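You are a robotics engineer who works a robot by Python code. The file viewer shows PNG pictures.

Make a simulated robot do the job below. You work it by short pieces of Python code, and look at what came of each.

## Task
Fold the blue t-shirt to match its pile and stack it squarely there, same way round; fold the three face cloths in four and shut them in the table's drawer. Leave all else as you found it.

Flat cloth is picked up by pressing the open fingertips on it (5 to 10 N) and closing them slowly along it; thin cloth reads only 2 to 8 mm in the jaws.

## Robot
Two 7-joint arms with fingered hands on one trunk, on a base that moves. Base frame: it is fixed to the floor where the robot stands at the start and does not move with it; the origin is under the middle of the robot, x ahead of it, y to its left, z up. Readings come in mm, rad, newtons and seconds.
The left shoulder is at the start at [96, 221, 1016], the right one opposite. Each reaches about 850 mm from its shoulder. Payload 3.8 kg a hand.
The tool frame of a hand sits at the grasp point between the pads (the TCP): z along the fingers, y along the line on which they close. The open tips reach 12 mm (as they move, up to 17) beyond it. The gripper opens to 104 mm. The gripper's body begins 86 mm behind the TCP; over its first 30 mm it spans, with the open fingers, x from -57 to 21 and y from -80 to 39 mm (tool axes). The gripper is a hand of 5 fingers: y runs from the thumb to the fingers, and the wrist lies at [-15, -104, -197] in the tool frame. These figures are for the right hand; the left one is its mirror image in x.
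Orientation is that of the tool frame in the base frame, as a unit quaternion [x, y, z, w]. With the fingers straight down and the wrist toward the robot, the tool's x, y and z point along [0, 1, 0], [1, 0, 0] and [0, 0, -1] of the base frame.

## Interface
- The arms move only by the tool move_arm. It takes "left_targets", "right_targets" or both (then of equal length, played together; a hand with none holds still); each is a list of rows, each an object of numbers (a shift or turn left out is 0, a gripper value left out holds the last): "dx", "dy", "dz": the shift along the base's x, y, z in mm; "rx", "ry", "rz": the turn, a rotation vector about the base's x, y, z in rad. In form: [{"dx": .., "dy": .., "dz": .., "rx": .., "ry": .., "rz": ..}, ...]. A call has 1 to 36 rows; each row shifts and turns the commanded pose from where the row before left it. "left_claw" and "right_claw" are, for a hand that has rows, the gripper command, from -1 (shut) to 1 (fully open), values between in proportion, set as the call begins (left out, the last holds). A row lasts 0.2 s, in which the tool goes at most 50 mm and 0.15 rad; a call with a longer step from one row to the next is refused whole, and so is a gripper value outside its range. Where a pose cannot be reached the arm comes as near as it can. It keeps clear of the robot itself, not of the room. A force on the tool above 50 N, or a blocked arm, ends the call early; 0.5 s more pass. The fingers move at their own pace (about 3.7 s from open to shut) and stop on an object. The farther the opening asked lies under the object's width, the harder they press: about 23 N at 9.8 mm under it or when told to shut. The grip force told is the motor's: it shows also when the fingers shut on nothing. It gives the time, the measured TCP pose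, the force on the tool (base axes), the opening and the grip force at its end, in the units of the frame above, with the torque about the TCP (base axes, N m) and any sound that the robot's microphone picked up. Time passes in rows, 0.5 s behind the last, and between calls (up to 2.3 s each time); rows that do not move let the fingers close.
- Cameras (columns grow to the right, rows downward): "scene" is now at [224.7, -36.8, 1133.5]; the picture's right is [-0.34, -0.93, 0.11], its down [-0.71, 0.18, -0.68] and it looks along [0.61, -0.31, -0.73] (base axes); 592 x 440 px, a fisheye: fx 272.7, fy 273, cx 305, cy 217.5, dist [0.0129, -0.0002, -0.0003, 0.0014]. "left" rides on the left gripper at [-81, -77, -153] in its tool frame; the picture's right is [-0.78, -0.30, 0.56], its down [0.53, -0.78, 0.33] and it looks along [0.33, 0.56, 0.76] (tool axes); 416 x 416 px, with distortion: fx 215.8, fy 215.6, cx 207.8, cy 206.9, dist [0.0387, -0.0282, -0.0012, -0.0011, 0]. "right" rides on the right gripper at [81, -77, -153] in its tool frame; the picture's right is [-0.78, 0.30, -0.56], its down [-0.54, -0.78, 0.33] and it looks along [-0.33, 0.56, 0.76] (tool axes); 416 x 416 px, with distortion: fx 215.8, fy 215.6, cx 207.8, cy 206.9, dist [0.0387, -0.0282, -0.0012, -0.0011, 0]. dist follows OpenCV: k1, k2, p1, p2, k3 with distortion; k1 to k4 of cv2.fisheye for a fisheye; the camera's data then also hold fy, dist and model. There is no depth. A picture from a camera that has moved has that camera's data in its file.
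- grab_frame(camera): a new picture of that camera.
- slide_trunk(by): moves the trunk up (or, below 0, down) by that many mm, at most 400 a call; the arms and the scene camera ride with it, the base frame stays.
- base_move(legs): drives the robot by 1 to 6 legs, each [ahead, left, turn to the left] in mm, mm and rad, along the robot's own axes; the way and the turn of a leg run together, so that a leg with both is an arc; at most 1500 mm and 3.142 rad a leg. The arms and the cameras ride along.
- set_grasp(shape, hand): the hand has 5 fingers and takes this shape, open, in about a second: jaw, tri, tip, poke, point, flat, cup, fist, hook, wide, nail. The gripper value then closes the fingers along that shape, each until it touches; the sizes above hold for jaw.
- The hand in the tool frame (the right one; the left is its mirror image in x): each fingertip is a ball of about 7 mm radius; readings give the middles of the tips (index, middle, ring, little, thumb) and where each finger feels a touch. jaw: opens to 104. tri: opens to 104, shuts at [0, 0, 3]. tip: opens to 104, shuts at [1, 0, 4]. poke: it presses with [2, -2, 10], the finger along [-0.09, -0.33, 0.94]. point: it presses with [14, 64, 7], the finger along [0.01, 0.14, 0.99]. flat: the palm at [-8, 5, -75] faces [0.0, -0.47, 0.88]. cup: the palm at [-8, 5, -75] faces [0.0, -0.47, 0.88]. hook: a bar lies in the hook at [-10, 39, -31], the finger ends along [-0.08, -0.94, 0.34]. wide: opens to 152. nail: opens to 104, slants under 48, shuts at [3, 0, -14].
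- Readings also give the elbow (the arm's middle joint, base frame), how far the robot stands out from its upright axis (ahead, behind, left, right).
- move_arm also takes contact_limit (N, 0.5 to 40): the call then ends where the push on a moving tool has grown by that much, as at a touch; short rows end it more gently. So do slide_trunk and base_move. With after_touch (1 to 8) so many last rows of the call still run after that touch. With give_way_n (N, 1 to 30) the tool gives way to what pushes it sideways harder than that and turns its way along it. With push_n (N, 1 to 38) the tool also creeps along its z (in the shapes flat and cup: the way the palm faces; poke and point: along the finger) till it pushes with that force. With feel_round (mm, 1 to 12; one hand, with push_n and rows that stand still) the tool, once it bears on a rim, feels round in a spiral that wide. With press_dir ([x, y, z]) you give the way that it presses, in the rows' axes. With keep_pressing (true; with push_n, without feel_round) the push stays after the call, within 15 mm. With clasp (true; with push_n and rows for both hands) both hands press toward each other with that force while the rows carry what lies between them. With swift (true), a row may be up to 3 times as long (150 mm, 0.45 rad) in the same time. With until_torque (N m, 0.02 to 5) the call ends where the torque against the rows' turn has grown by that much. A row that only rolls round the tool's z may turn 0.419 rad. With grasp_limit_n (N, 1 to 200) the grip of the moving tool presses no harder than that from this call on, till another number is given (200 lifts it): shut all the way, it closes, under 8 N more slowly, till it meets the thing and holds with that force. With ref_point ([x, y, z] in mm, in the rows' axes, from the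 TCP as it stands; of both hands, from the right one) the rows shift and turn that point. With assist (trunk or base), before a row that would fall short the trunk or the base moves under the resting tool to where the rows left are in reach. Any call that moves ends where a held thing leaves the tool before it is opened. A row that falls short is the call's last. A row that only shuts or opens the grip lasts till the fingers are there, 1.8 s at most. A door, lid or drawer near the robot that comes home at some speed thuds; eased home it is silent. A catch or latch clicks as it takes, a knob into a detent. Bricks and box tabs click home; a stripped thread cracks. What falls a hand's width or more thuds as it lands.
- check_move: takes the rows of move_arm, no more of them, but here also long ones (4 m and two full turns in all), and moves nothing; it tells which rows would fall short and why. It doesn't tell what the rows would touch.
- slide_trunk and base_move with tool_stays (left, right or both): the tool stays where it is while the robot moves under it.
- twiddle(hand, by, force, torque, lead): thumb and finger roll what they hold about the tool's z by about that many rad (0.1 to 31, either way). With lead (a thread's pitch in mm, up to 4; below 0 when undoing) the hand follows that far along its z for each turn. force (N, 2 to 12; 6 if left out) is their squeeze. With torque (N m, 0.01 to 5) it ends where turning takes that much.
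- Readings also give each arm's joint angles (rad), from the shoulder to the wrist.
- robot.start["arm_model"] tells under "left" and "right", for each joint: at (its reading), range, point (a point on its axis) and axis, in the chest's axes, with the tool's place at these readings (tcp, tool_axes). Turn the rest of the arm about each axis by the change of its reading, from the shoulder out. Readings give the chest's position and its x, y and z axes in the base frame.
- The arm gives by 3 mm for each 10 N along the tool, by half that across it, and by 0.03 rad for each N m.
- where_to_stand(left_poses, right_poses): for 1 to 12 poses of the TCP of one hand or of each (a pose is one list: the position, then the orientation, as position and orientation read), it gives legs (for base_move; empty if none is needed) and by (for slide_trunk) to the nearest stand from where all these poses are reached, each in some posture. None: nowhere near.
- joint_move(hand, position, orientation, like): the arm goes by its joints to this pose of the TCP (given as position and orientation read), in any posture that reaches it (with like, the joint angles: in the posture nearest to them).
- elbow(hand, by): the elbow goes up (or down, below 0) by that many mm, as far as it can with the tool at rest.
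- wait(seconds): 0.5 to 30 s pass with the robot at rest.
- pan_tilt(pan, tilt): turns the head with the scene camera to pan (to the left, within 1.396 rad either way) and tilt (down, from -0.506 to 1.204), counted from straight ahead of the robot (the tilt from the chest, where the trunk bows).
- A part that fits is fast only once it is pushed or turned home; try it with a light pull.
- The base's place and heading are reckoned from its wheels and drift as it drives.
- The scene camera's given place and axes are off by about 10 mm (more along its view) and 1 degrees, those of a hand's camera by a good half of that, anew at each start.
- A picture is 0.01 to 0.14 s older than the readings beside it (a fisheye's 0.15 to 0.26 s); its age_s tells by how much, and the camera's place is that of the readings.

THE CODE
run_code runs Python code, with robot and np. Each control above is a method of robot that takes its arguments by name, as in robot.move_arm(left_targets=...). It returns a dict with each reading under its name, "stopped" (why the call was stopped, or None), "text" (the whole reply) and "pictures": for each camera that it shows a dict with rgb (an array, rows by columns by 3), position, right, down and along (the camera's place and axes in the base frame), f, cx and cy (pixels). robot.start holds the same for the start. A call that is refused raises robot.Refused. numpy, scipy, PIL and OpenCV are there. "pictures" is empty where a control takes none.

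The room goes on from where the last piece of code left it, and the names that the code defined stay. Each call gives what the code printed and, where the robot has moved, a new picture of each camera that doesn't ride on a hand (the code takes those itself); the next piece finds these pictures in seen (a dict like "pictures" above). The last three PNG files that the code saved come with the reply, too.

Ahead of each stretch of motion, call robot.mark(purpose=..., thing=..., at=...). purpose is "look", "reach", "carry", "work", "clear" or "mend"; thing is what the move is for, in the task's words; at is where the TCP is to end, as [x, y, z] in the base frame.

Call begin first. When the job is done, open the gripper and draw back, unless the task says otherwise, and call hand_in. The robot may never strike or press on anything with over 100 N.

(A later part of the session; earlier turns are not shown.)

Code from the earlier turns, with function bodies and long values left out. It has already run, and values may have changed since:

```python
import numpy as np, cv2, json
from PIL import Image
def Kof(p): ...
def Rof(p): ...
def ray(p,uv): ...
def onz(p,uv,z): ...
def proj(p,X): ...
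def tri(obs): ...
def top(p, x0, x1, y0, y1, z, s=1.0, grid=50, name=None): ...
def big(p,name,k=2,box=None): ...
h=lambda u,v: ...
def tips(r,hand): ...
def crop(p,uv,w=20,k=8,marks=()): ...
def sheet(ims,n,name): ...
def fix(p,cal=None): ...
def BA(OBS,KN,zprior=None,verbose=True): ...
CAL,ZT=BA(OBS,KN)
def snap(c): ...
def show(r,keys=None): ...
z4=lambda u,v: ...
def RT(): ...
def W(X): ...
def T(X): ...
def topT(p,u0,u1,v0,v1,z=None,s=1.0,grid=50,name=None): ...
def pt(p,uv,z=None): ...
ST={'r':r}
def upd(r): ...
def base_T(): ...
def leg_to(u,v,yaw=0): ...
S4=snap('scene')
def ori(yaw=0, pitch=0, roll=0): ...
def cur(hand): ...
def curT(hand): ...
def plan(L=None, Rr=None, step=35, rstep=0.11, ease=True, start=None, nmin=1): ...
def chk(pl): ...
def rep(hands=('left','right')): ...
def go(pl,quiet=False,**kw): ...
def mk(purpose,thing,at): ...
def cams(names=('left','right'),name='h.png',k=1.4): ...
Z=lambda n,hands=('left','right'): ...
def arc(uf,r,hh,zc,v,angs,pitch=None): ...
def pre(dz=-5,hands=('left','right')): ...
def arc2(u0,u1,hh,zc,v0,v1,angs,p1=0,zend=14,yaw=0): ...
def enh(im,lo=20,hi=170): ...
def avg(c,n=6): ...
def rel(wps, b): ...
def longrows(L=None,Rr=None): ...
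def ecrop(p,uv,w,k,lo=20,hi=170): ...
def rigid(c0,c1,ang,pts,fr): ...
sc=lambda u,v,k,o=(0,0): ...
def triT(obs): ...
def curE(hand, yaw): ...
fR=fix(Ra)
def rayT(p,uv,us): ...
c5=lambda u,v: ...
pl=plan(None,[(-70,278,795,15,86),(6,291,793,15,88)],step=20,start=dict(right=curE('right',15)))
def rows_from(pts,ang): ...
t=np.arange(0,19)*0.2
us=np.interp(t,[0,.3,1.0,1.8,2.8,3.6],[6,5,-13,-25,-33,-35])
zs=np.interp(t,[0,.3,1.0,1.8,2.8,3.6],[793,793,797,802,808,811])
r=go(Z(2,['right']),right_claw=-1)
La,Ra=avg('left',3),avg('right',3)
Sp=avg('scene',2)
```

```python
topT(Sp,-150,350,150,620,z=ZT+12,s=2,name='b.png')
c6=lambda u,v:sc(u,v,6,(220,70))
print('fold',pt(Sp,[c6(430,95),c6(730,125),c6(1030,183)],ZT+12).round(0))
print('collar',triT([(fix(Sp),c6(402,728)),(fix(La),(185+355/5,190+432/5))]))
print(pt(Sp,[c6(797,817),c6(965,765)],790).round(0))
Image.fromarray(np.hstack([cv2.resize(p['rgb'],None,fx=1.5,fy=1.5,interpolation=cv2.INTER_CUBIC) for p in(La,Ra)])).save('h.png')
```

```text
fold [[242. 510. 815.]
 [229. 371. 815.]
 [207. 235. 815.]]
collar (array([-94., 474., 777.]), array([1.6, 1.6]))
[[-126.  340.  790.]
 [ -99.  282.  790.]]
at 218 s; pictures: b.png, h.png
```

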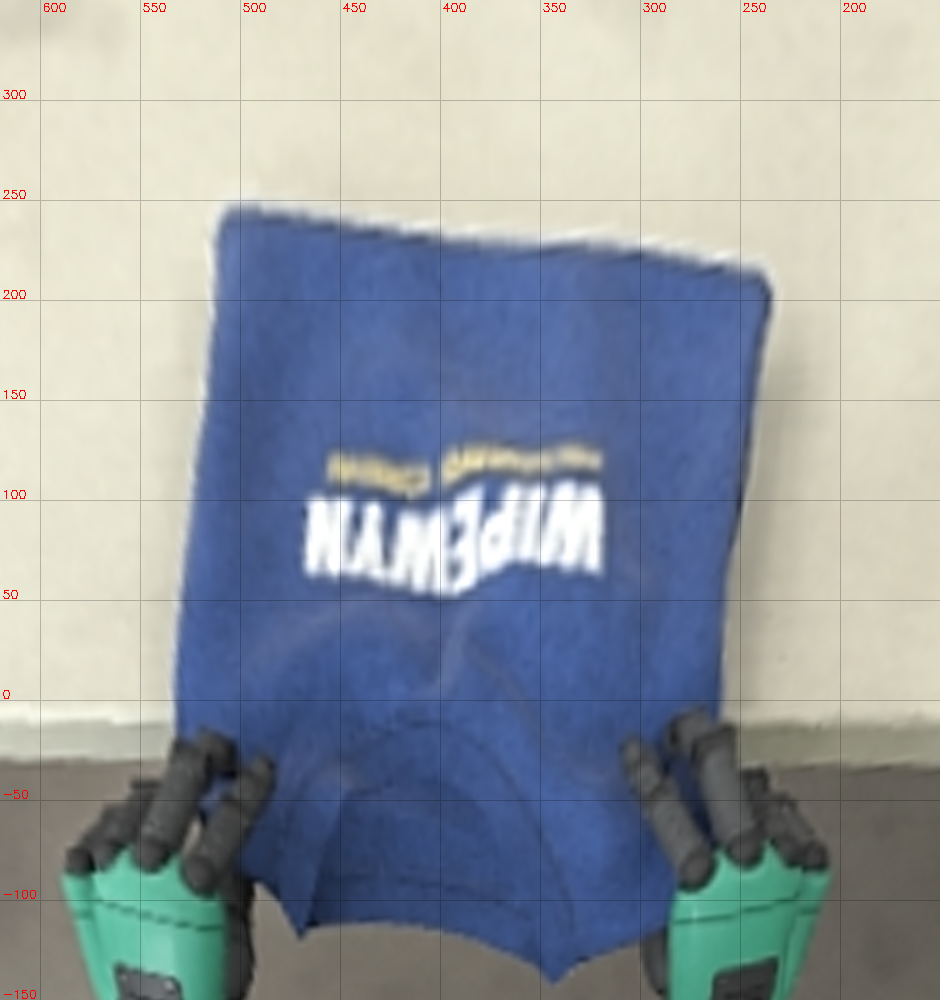

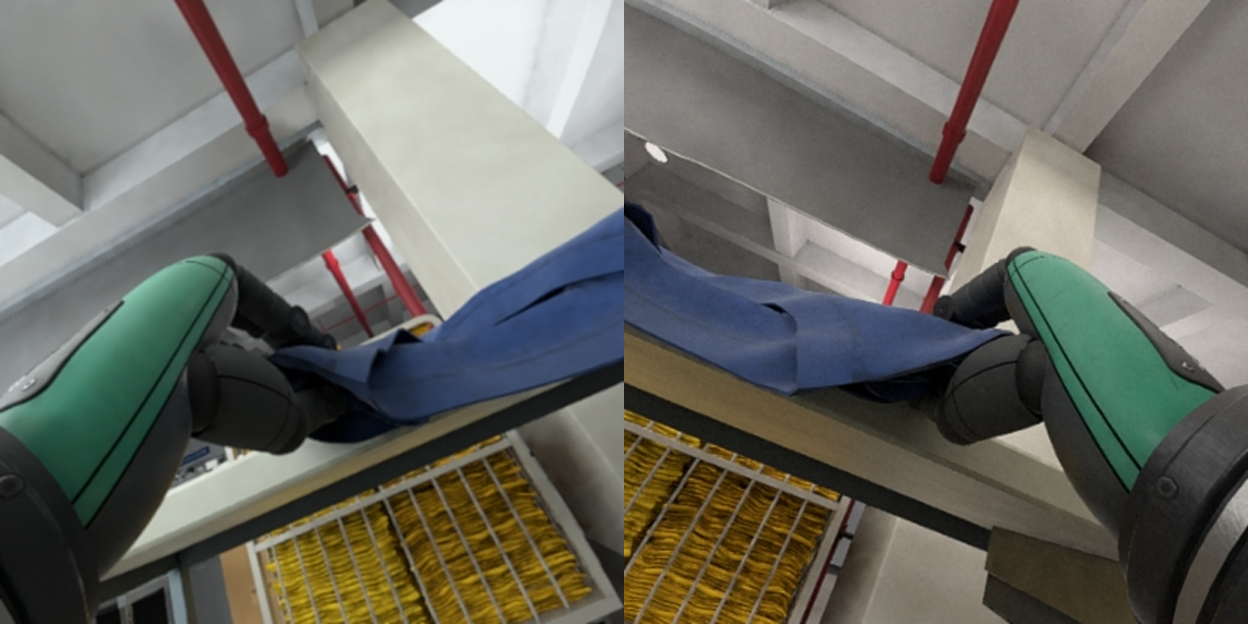

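```python
Lw=[(-32,502,880,-15,78),(38,502,1010,-15,72),(128,502,1135,-15,70),(165,502,1205,-15,70)]
Rw=[(-4,289,868,15,78),(62,289,983,15,72),(140,289,1095,15,70),(165,289,1162,15,70)]
pl=plan(Lw,Rw,step=24,start=dict(left=curE('left',-15),right=curE('right',15))); chk(pl)
mk('carry','blue t-shirt',Lw[-1])
go(pl)
La,Ra=cams(); Sp=avg('scene',2); big(Sp,'a.png',4,(170,0,450,200))
```

```text
every row is in reach
left [165.0, 502.6, 1204.7, -15.3, 70.1, 0.2] F [0.3, -2.6, -0.9] open 0.0 grip 22.6 elb [-290.0, 659.0, 970.0] q [0.91, 0.21, -0.27, 1.64, 0.21, -0.46, 0.2]
right [165.5, 289.3, 1162.2, 14.3, 70.0, 0.7] F [-3.9, 0.9, -0.6] open 0.0 grip 23.1 elb [-309.0, 164.0, 942.0] q [0.79, 0.01, -0.16, 1.63, 0.24, -0.41, -0.08]
at 223 s; pictures: scene, h.png, a.png
```

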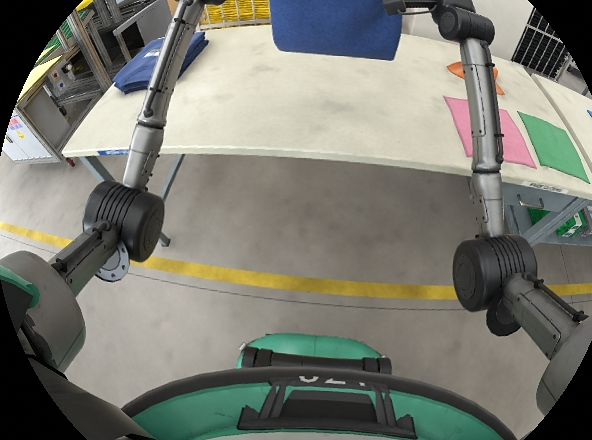

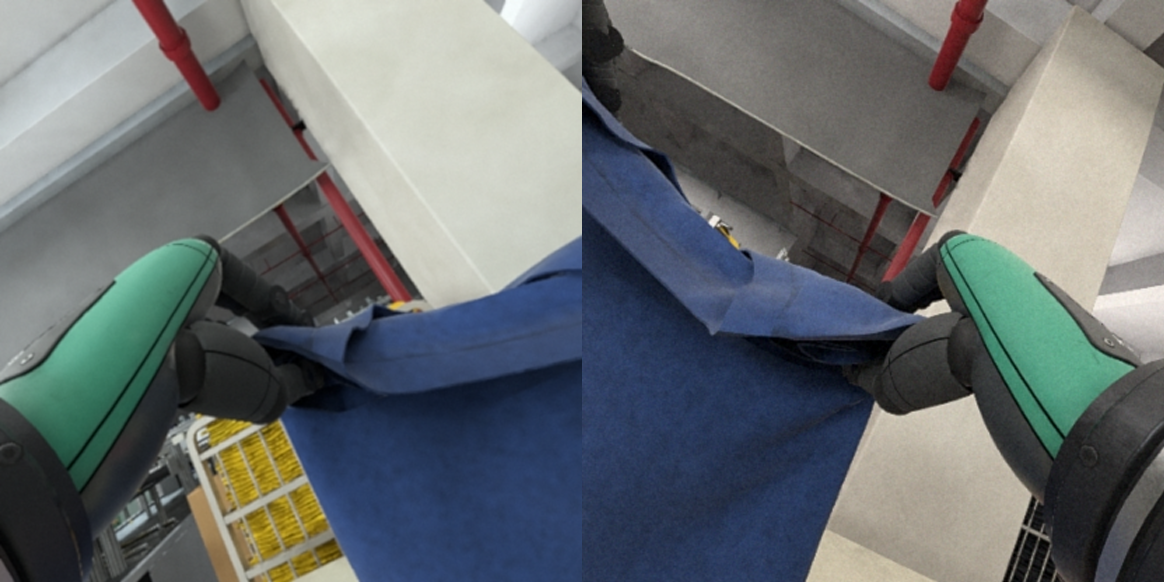

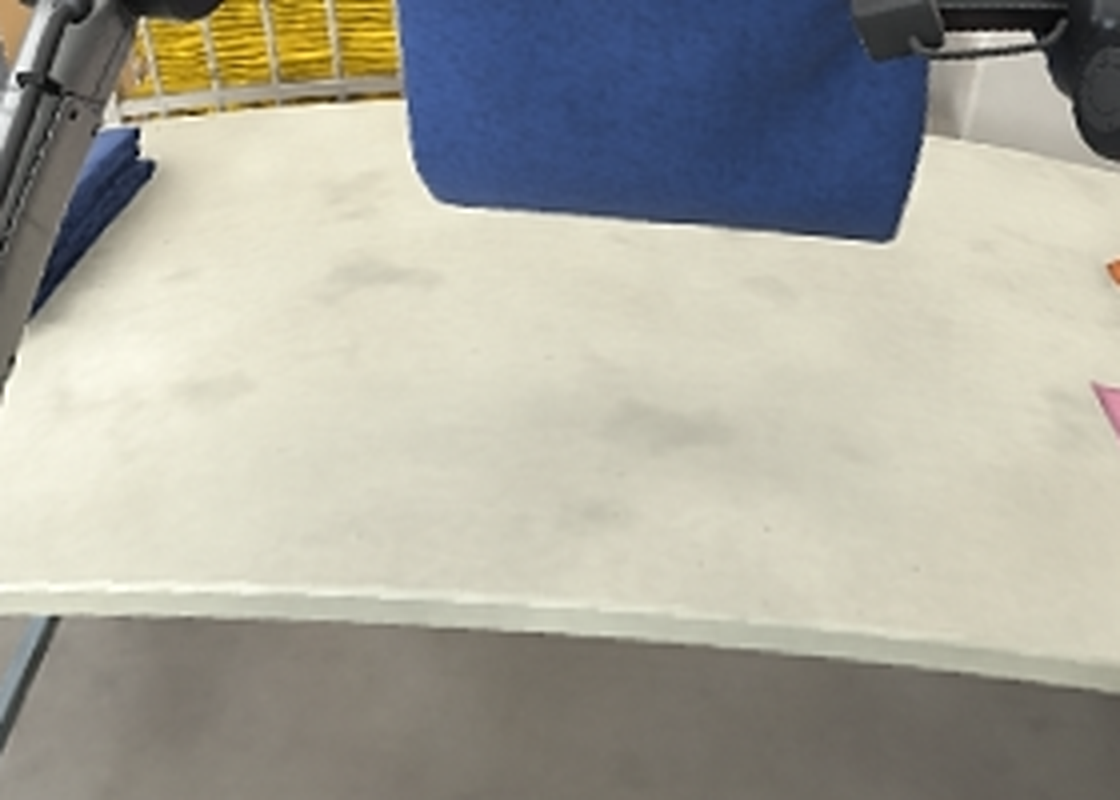

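```python
c4=lambda u,v:sc(u,v,4,(170,0))
print('bottom L',rayT(fix(Sp),c4(440,203),[170,185,200]),'\nbottom R',rayT(fix(Sp),c4(893,243),[170,185,200]))
print('leg foot',pt(Sp,[(163,246),(168,243)],0).round(0),pt(S4,[h(357,590)],0).round(0))
b4=(-235,1010,0)
L4=[(600,1155,1200,-15,70),(600,1155,1160,-15,70),(470,1155,1020,-15,62),(335,1155,880,-15,52),(250,1160,880,-15,50)]
R4=[(600,942,1158,15,70),(600,942,1118,15,70),(495,942,992,15,62),(372,942,876,15,52),(250,935,876,15,50)]
chk(longrows(rel(L4,b4),rel(R4,b4)));
```

```text
bottom L [[170.0, 518.0, 961.0], [185.0, 521.0, 954.0], [200.0, 524.0, 947.0]] 
bottom R [[170.0, 262.0, 955.0], [185.0, 258.0, 947.0], [200.0, 255.0, 940.0]]
leg foot [[  37. 1249.    0.]
 [  59. 1223.    0.]] [[  36. 1238.    0.]]
every row is in reach
at 223 s; pictures: scene
```

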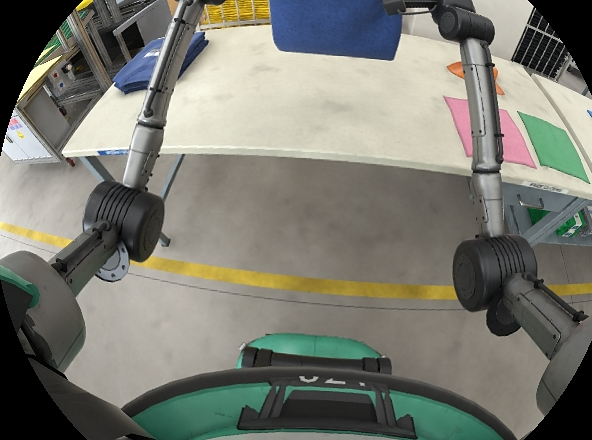

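```python
mk('carry','blue t-shirt',(490,1130,1205))
r=upd(robot.base_move(legs=[leg_to(-238,1010,0)])); print(base_T()); rep()
r=upd(robot.pan_tilt(pan=0.05,tilt=0.62))
Sp=avg('scene',4); big(Sp,'a.png',3,(130,30,460,330))
topT(Sp,150,750,850,1300,z=ZT+50,s=1.6,name='b.png');
```

```text
(np.float64(-246.5), np.float64(1015.5), np.float64(-0.001))
left [477.4, 1134.5, 1204.8, -15.3, 70.1, 0.2] F [0.4, -2.7, -1.0] open 0.0 grip 23.3 elb [23.0, 1291.0, 970.0] q [0.91, 0.21, -0.27, 1.64, 0.21, -0.46, 0.2]
right [477.5, 922.0, 1161.6, 14.4, 70.0, 0.4] F [-4.2, 1.1, -0.3] open 0.0 grip 23.0 elb [3.0, 797.0, 942.0] q [0.79, 0.01, -0.16, 1.63, 0.24, -0.41, -0.08]
at 231 s; pictures: scene, a.png, b.png
```

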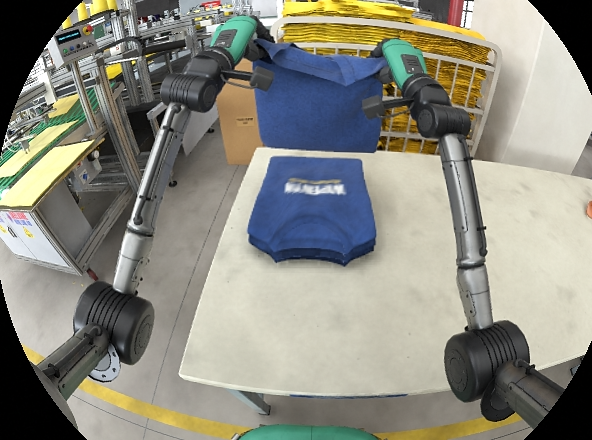

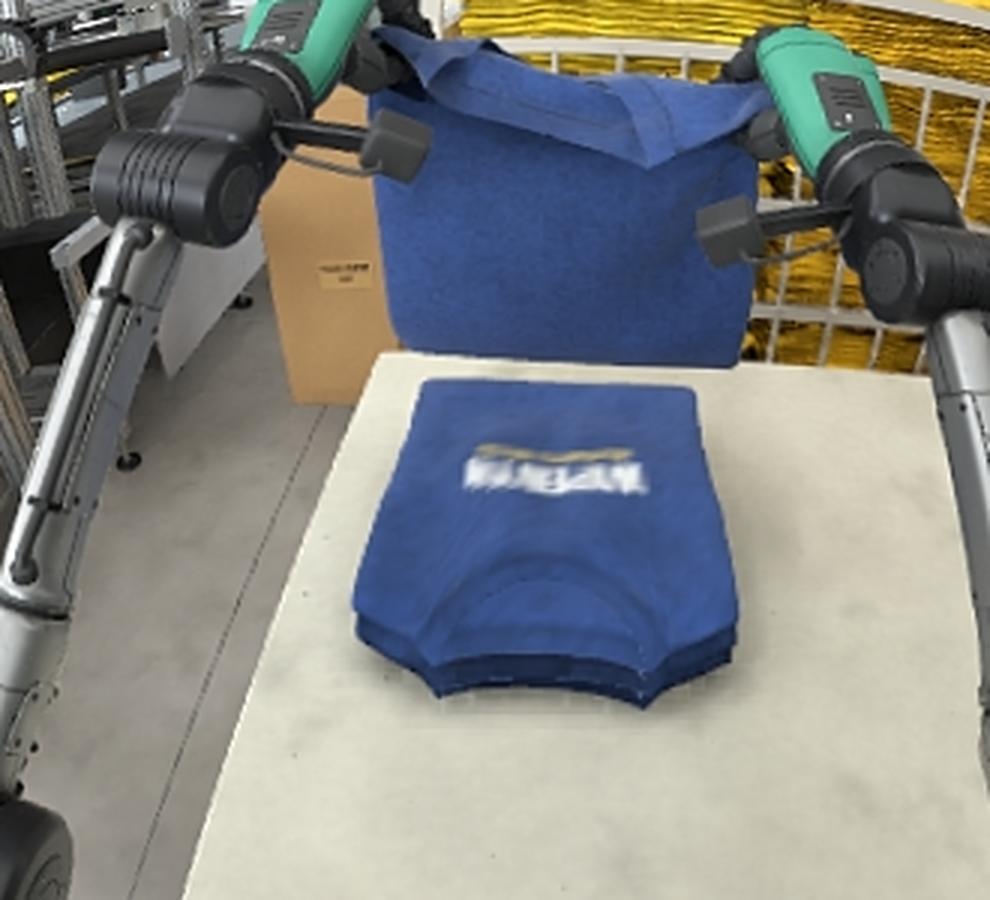

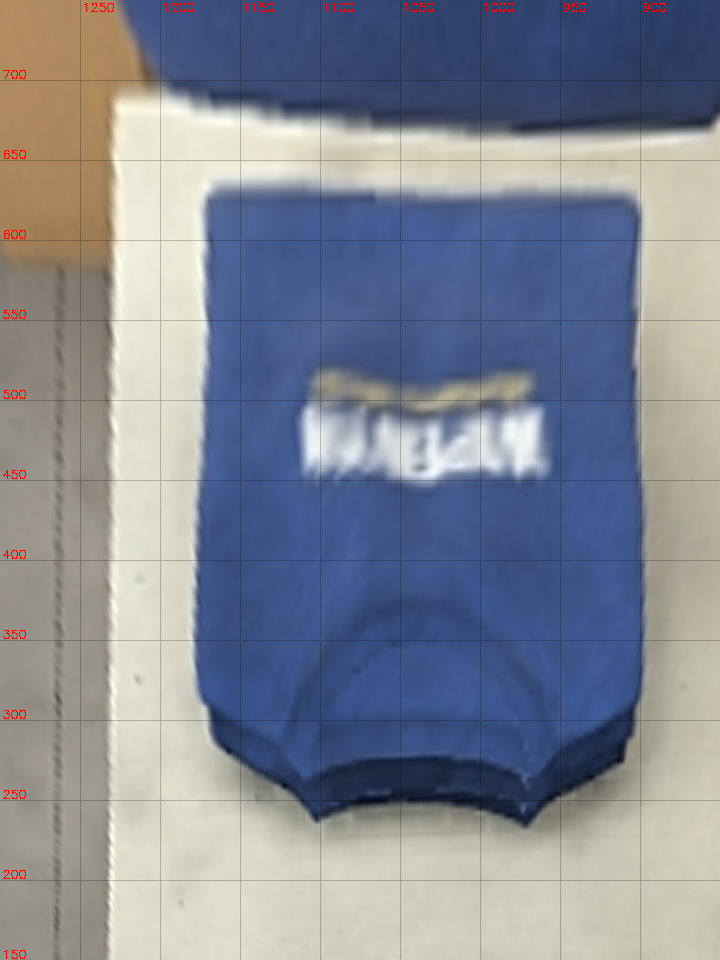

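```python
Lw=[(560,1148,1195,-15,70),(596,1150,1160,-15,70),(592,1150,1124,-15,70),(542,1149,1096,-15,68)]
Rw=[(560,935,1153,15,70),(597,937,1120,15,70),(595,937,1085,15,70),(552,936,1060,15,68)]
pl=plan(Lw,Rw,step=16); chk(pl)
mk('carry','blue t-shirt',Lw[-1])
go(pl)
Sp=avg('scene',3); big(Sp,'a.png',4,(190,60,430,290))
topT(Sp,150,750,850,1300,z=ZT+50,s=1.6,name='b.png'); La,Ra=cams()
```

```text
every row is in reach
left [542.2, 1149.6, 1095.7, -15.3, 67.8, 0.3] F [0.4, -2.2, -0.4] open 0.0 grip 23.5 elb [25.0, 1294.0, 975.0] q [0.93, 0.23, -0.35, 1.26, 0.36, -0.13, 0.08]
right [551.8, 936.0, 1060.2, 15.0, 68.1, -0.0] F [-4.0, 1.0, -0.2] open 0.0 grip 22.7 elb [28.0, 789.0, 968.0] q [0.92, 0.05, -0.3, 1.13, 0.3, -0.04, -0.04]
at 235 s; pictures: scene, a.png, b.png, h.png
```

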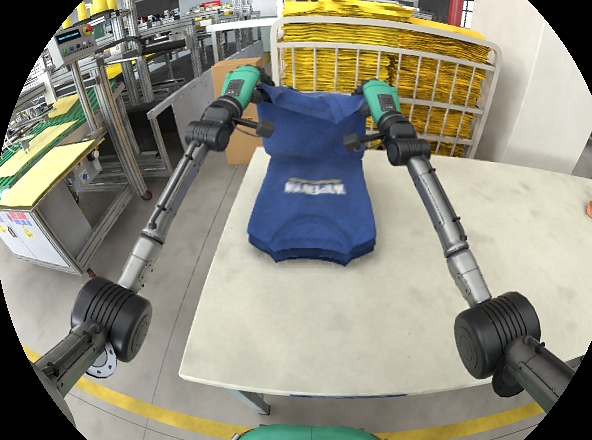

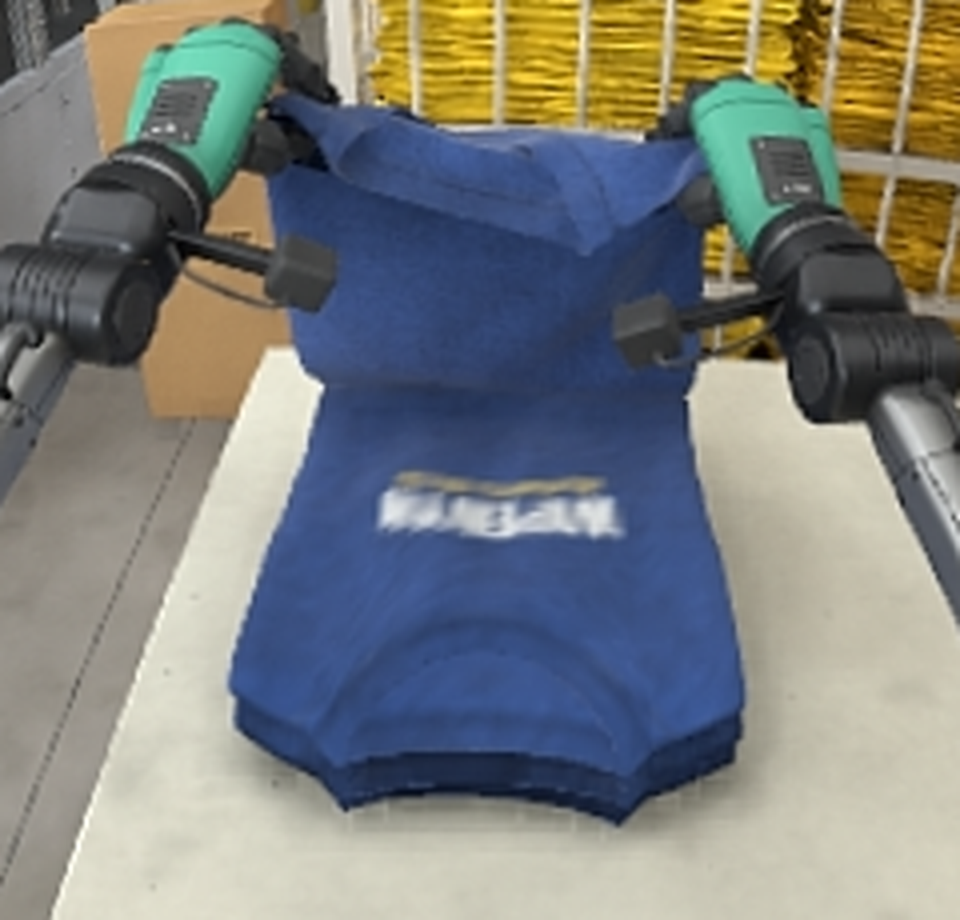

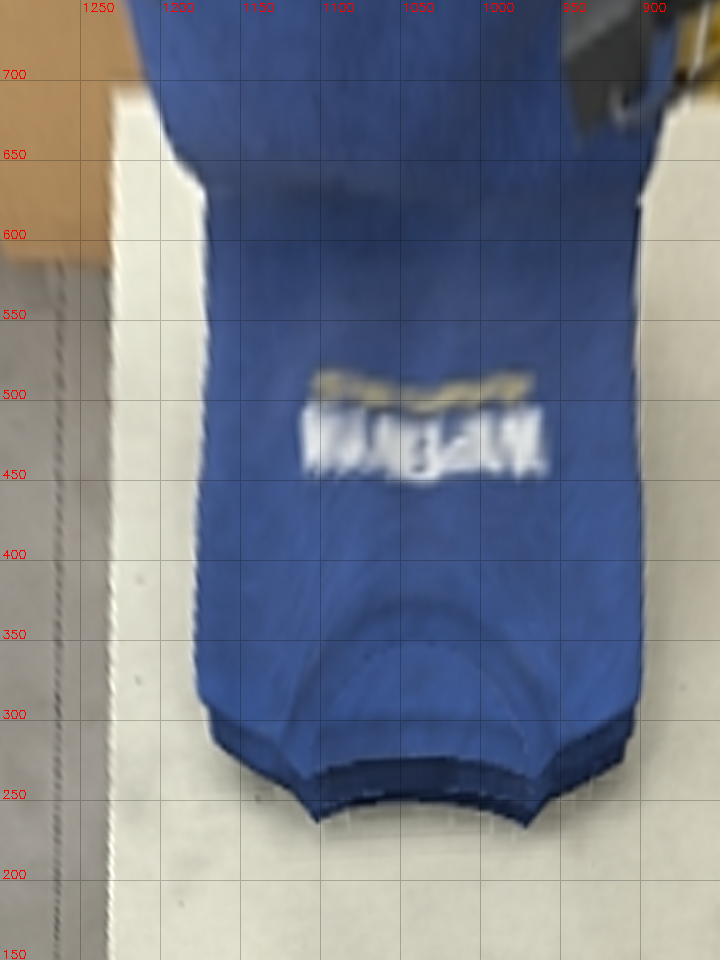

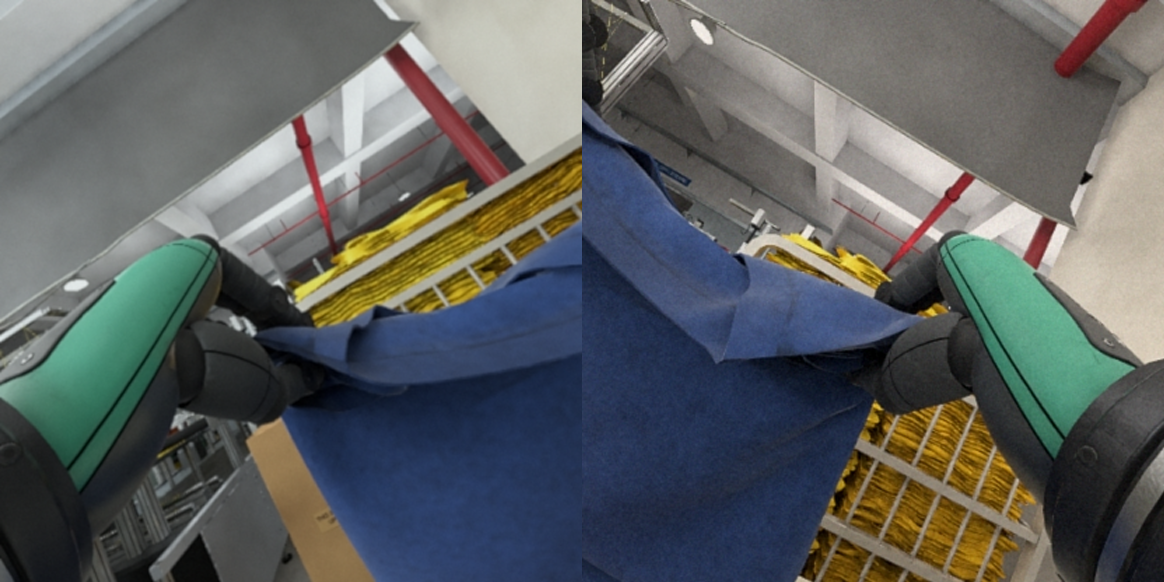

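```python
Lw=[(470,1147,1026,-15,62),(405,1144,952,-15,54),(356,1142,905,-15,47)]
Rw=[(490,934,1000,15,62),(434,931,936,15,54),(393,929,897,15,47)]
pl=plan(Lw,Rw,step=18); chk(pl)
mk('carry','blue t-shirt',Lw[-1])
go(pl)
Sp=avg('scene',3); big(Sp,'a.png',4,(190,110,430,320))
topT(Sp,150,750,850,1300,z=ZT+65,s=1.6,name='b.png'); La,Ra=cams()
```

```text
every row is in reach
left [355.7, 1140.9, 905.7, -15.0, 47.3, -0.0] F [1.2, -1.5, -0.6] open 0.0 grip 22.6 elb [-154.0, 1297.0, 872.0] q [0.19, 0.23, -0.22, 1.94, 0.17, -0.47, 0.08]
right [392.6, 929.5, 896.7, 14.9, 46.8, 0.1] F [-2.3, 1.1, 0.2] open 0.0 grip 22.7 elb [-119.0, 776.0, 873.0] q [0.31, 0.09, -0.25, 1.77, 0.1, -0.45, 0.04]
at 241 s; pictures: scene, a.png, b.png, h.png
```

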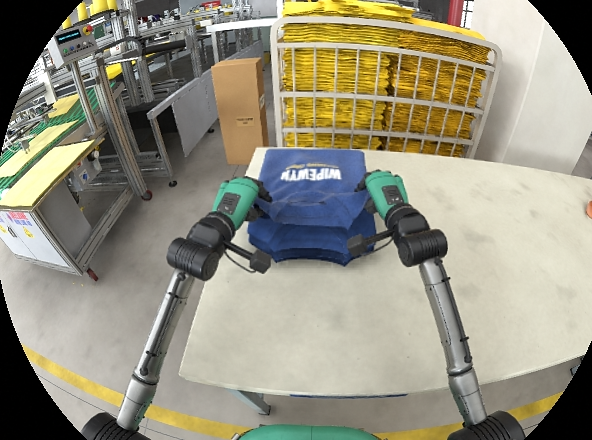

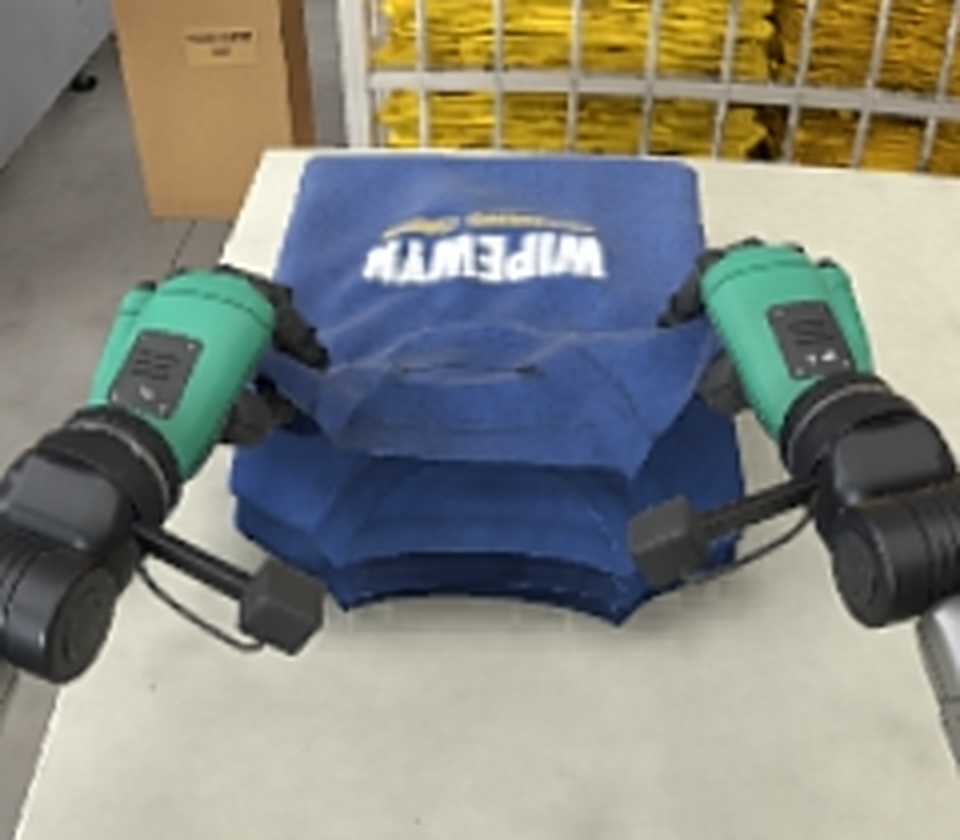

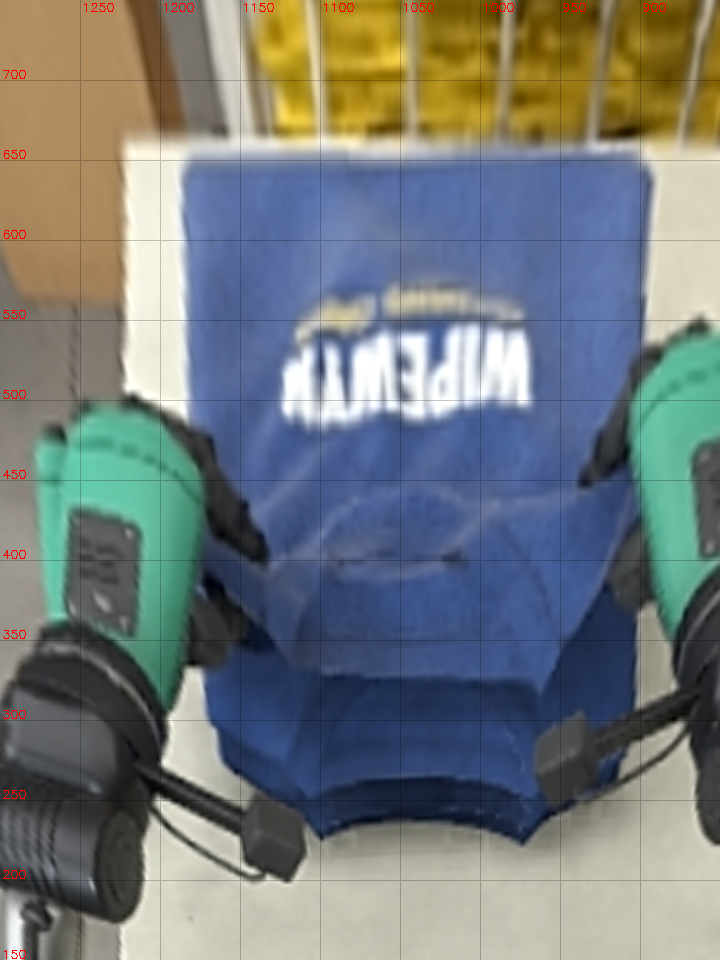

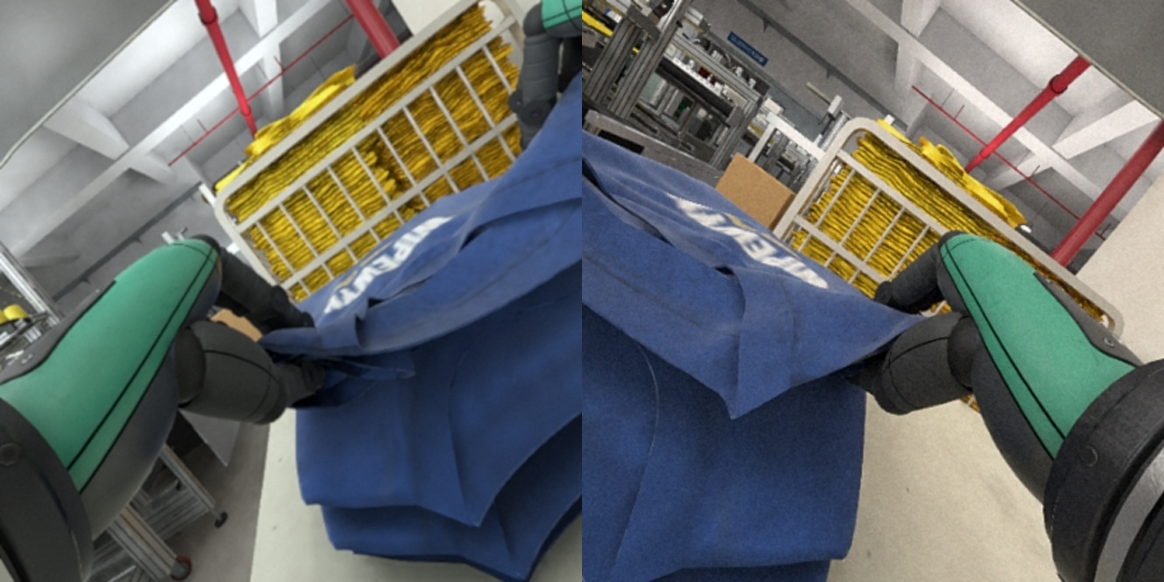

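```python
c4=lambda u,v:sc(u,v,4,(190,110))
print(triT([(fix(Sp),c4(230,490)),(fix(La),sc(304,502,1.4))]),triT([(fix(Sp),c4(333,566)),(fix(La),sc(478,527,1.4))]))
print(triT([(fix(Sp),c4(634,481)),(fix(Ra),sc(733-582,418,1.4))]))
Lw=[(330,1141,885,-15,42)]; Rw=[(367,928,879,15,42)]
pl=plan(Lw,Rw,step=8); chk(pl)
mk('carry','blue t-shirt',Lw[-1])
go(pl)
Sp=avg('scene',3); big(Sp,'a.png',4,(190,110,430,320))
topT(Sp,150,750,850,1300,z=ZT+68,s=1.6,name='b.png'); La,Ra=cams()
```

```text
(array([ 310., 1173.,  856.]), array([0.1, 0.1])) (array([ 259., 1110.,  859.]), array([0.3, 0.3]))
(array([297., 965., 884.]), array([1.9, 1.9]))
every row is in reach
left [330.2, 1141.1, 886.7, -14.8, 42.3, -0.1] F [2.7, -1.8, 3.1] open 0.0 grip 22.8 elb [-172.0, 1299.0, 870.0] q [0.12, 0.24, -0.21, 2.01, 0.15, -0.56, 0.09]
right [367.4, 927.9, 881.6, 15.0, 42.4, -0.1] F [-0.1, 1.2, 3.6] open 0.0 grip 23.0 elb [-128.0, 739.0, 877.0] q [0.28, 0.23, -0.35, 1.85, -0.02, -0.54, 0.28]
at 247 s; pictures: scene, a.png, b.png, h.png
```

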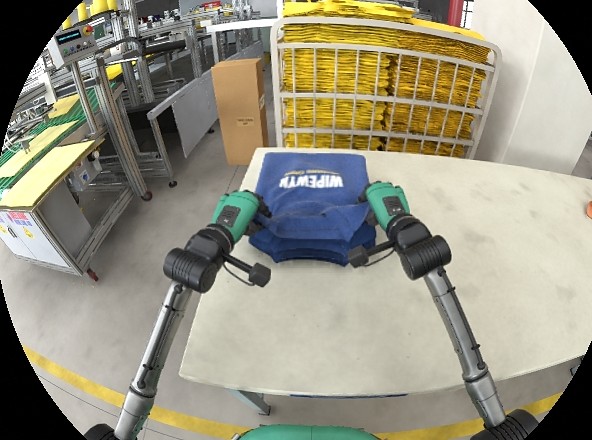

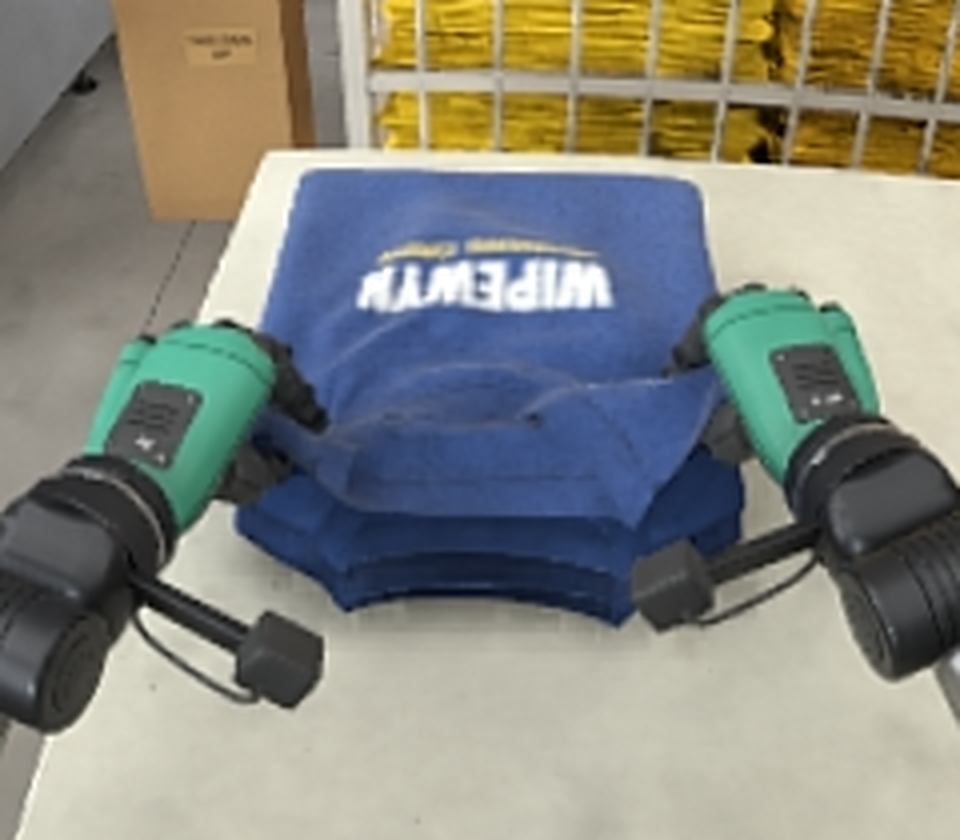

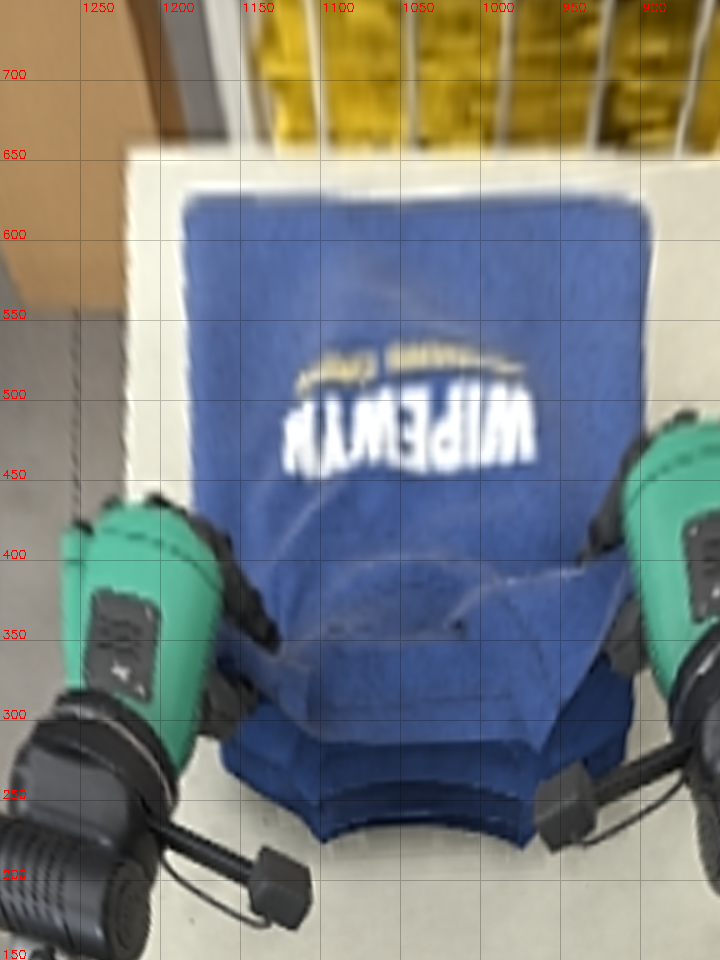

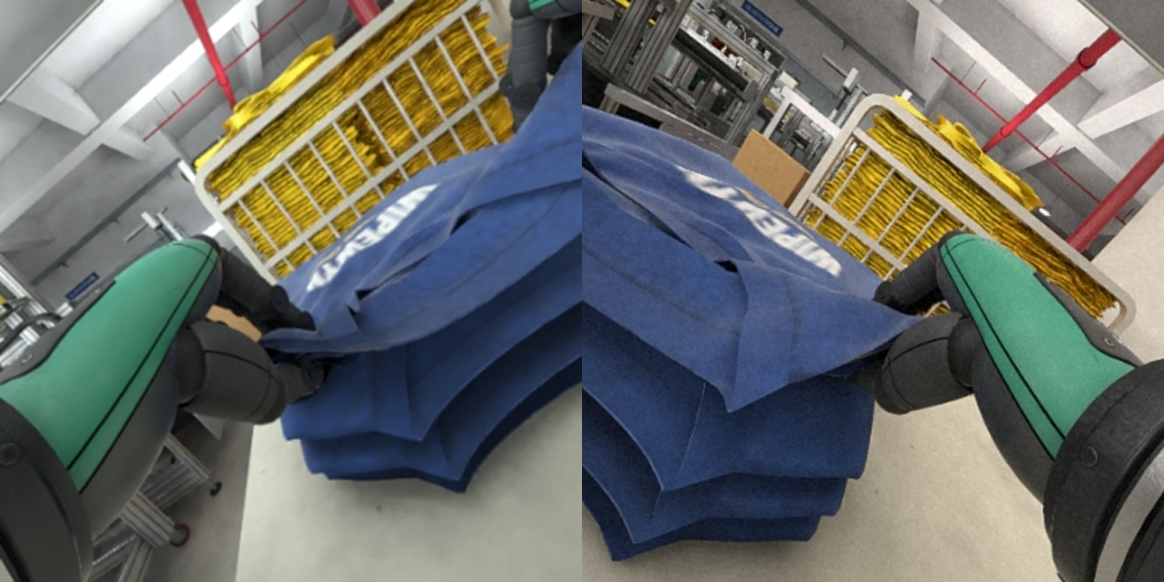

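```python
mk('clear','blue t-shirt',(300,1205,905))
pl=plan([(330,1141,899,-15,42)],[(367,928,894,15,42)],nmin=5,ease=False)
go(pl,left_claw=-0.35,right_claw=-0.35)
pl=plan([(322,1165,899,-15,42),(305,1205,901,-15,42)],[(360,904,894,15,42),(342,862,896,15,42)],step=9); chk(pl)
go(pl)
Sp=avg('scene',3); big(Sp,'a.png',4,(190,110,430,320))
topT(Sp,150,750,850,1300,z=ZT+68,s=1.6,name='b.png'); La,Ra=cams()
```

```text
left [329.8, 1141.5, 897.8, -14.7, 41.8, -0.2] F [0.4, -1.0, -0.6] open 34.4 grip 0.0 elb [-167.0, 1300.0, 871.0] q [0.14, 0.24, -0.21, 2.04, 0.16, -0.61, 0.09]
right [367.0, 927.3, 892.0, 15.0, 42.0, -0.2] F [-2.4, 0.1, 0.2] open 35.2 grip 0.0 elb [-124.0, 737.0, 878.0] q [0.3, 0.23, -0.35, 1.87, -0.0, -0.58, 0.28]
every row is in reach
left [304.1, 1204.7, 900.5, -15.7, 41.6, 0.5] F [0.7, -0.9, -0.5] open 34.4 grip 0.1 elb [-198.0, 1363.0, 890.0] q [0.02, 0.45, -0.09, 2.13, 0.37, -0.55, 0.09]
right [341.2, 862.1, 896.1, 14.9, 41.6, 0.7] F [-2.3, 0.4, 0.2] open 34.1 grip 0.0 elb [-152.0, 674.0, 892.0] q [0.2, 0.45, -0.25, 1.99, 0.2, -0.55, 0.28]
at 252 s; pictures: scene, a.png, b.png, h.png
```

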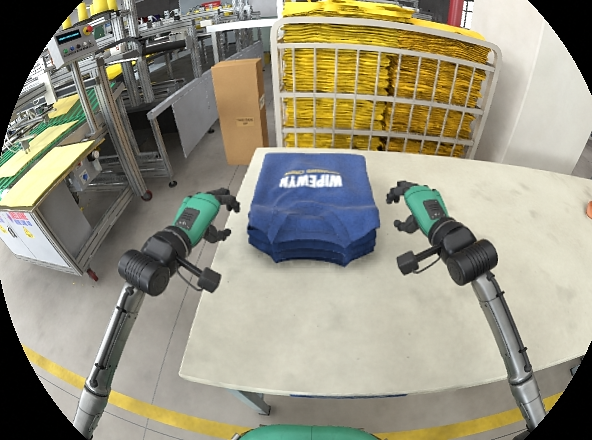

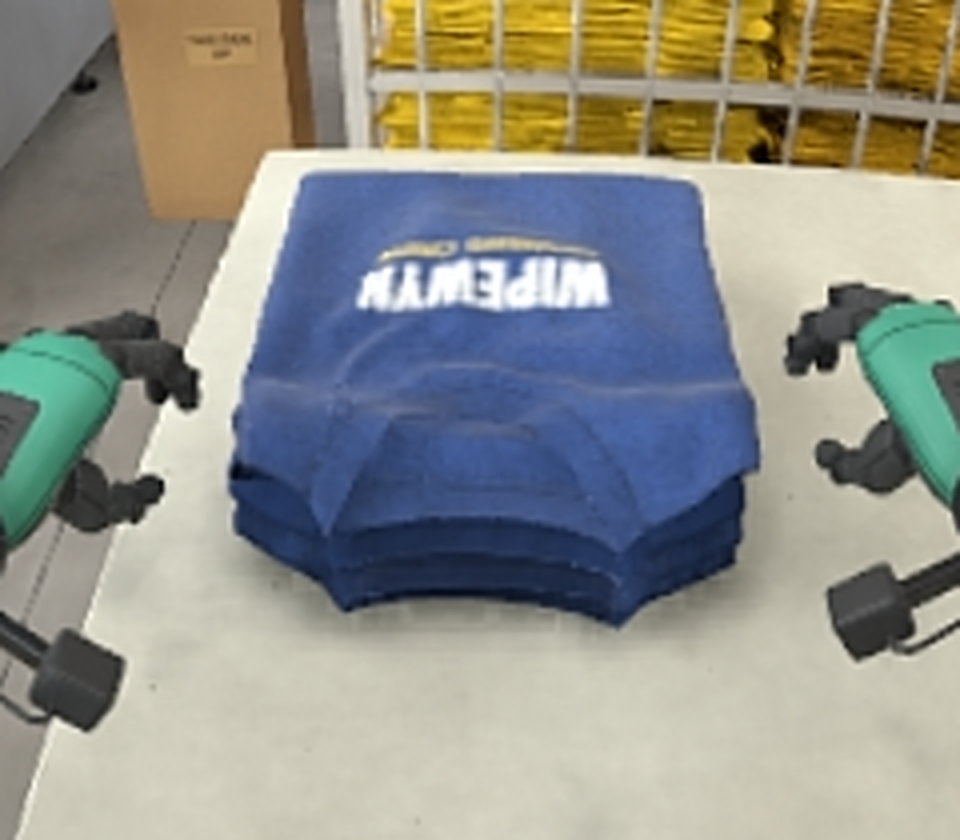

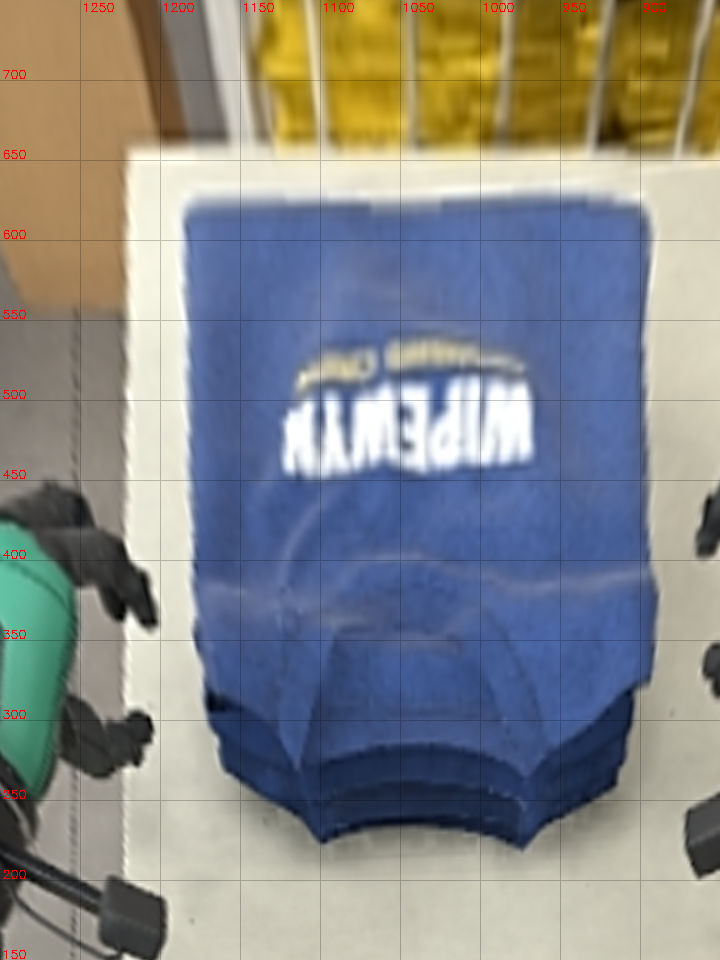

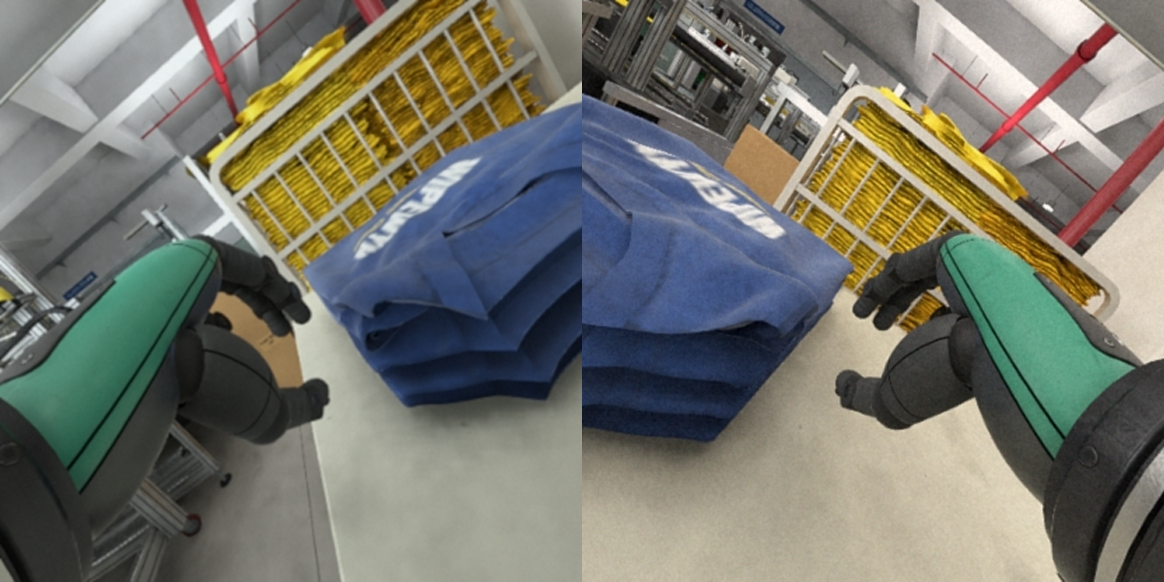

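```python
La,Ra=avg('left',4),avg('right',4); Sp=avg('scene',4)
ims=[]
for hh in (72,84):
    ims.append(np.hstack([topT(p,240,660,870,1210,z=ZT+hh,s=1.1) for p in (La,Sp,Ra)]))
Image.fromarray(np.vstack(ims)).save('a.png')
Image.fromarray(np.hstack([ecrop(La,(315,190),100,3,20,190),ecrop(Ra,(100,190),100,3,10,160)])).save('b.png')
```

```text
at 252 s; pictures: a.png, b.png
```

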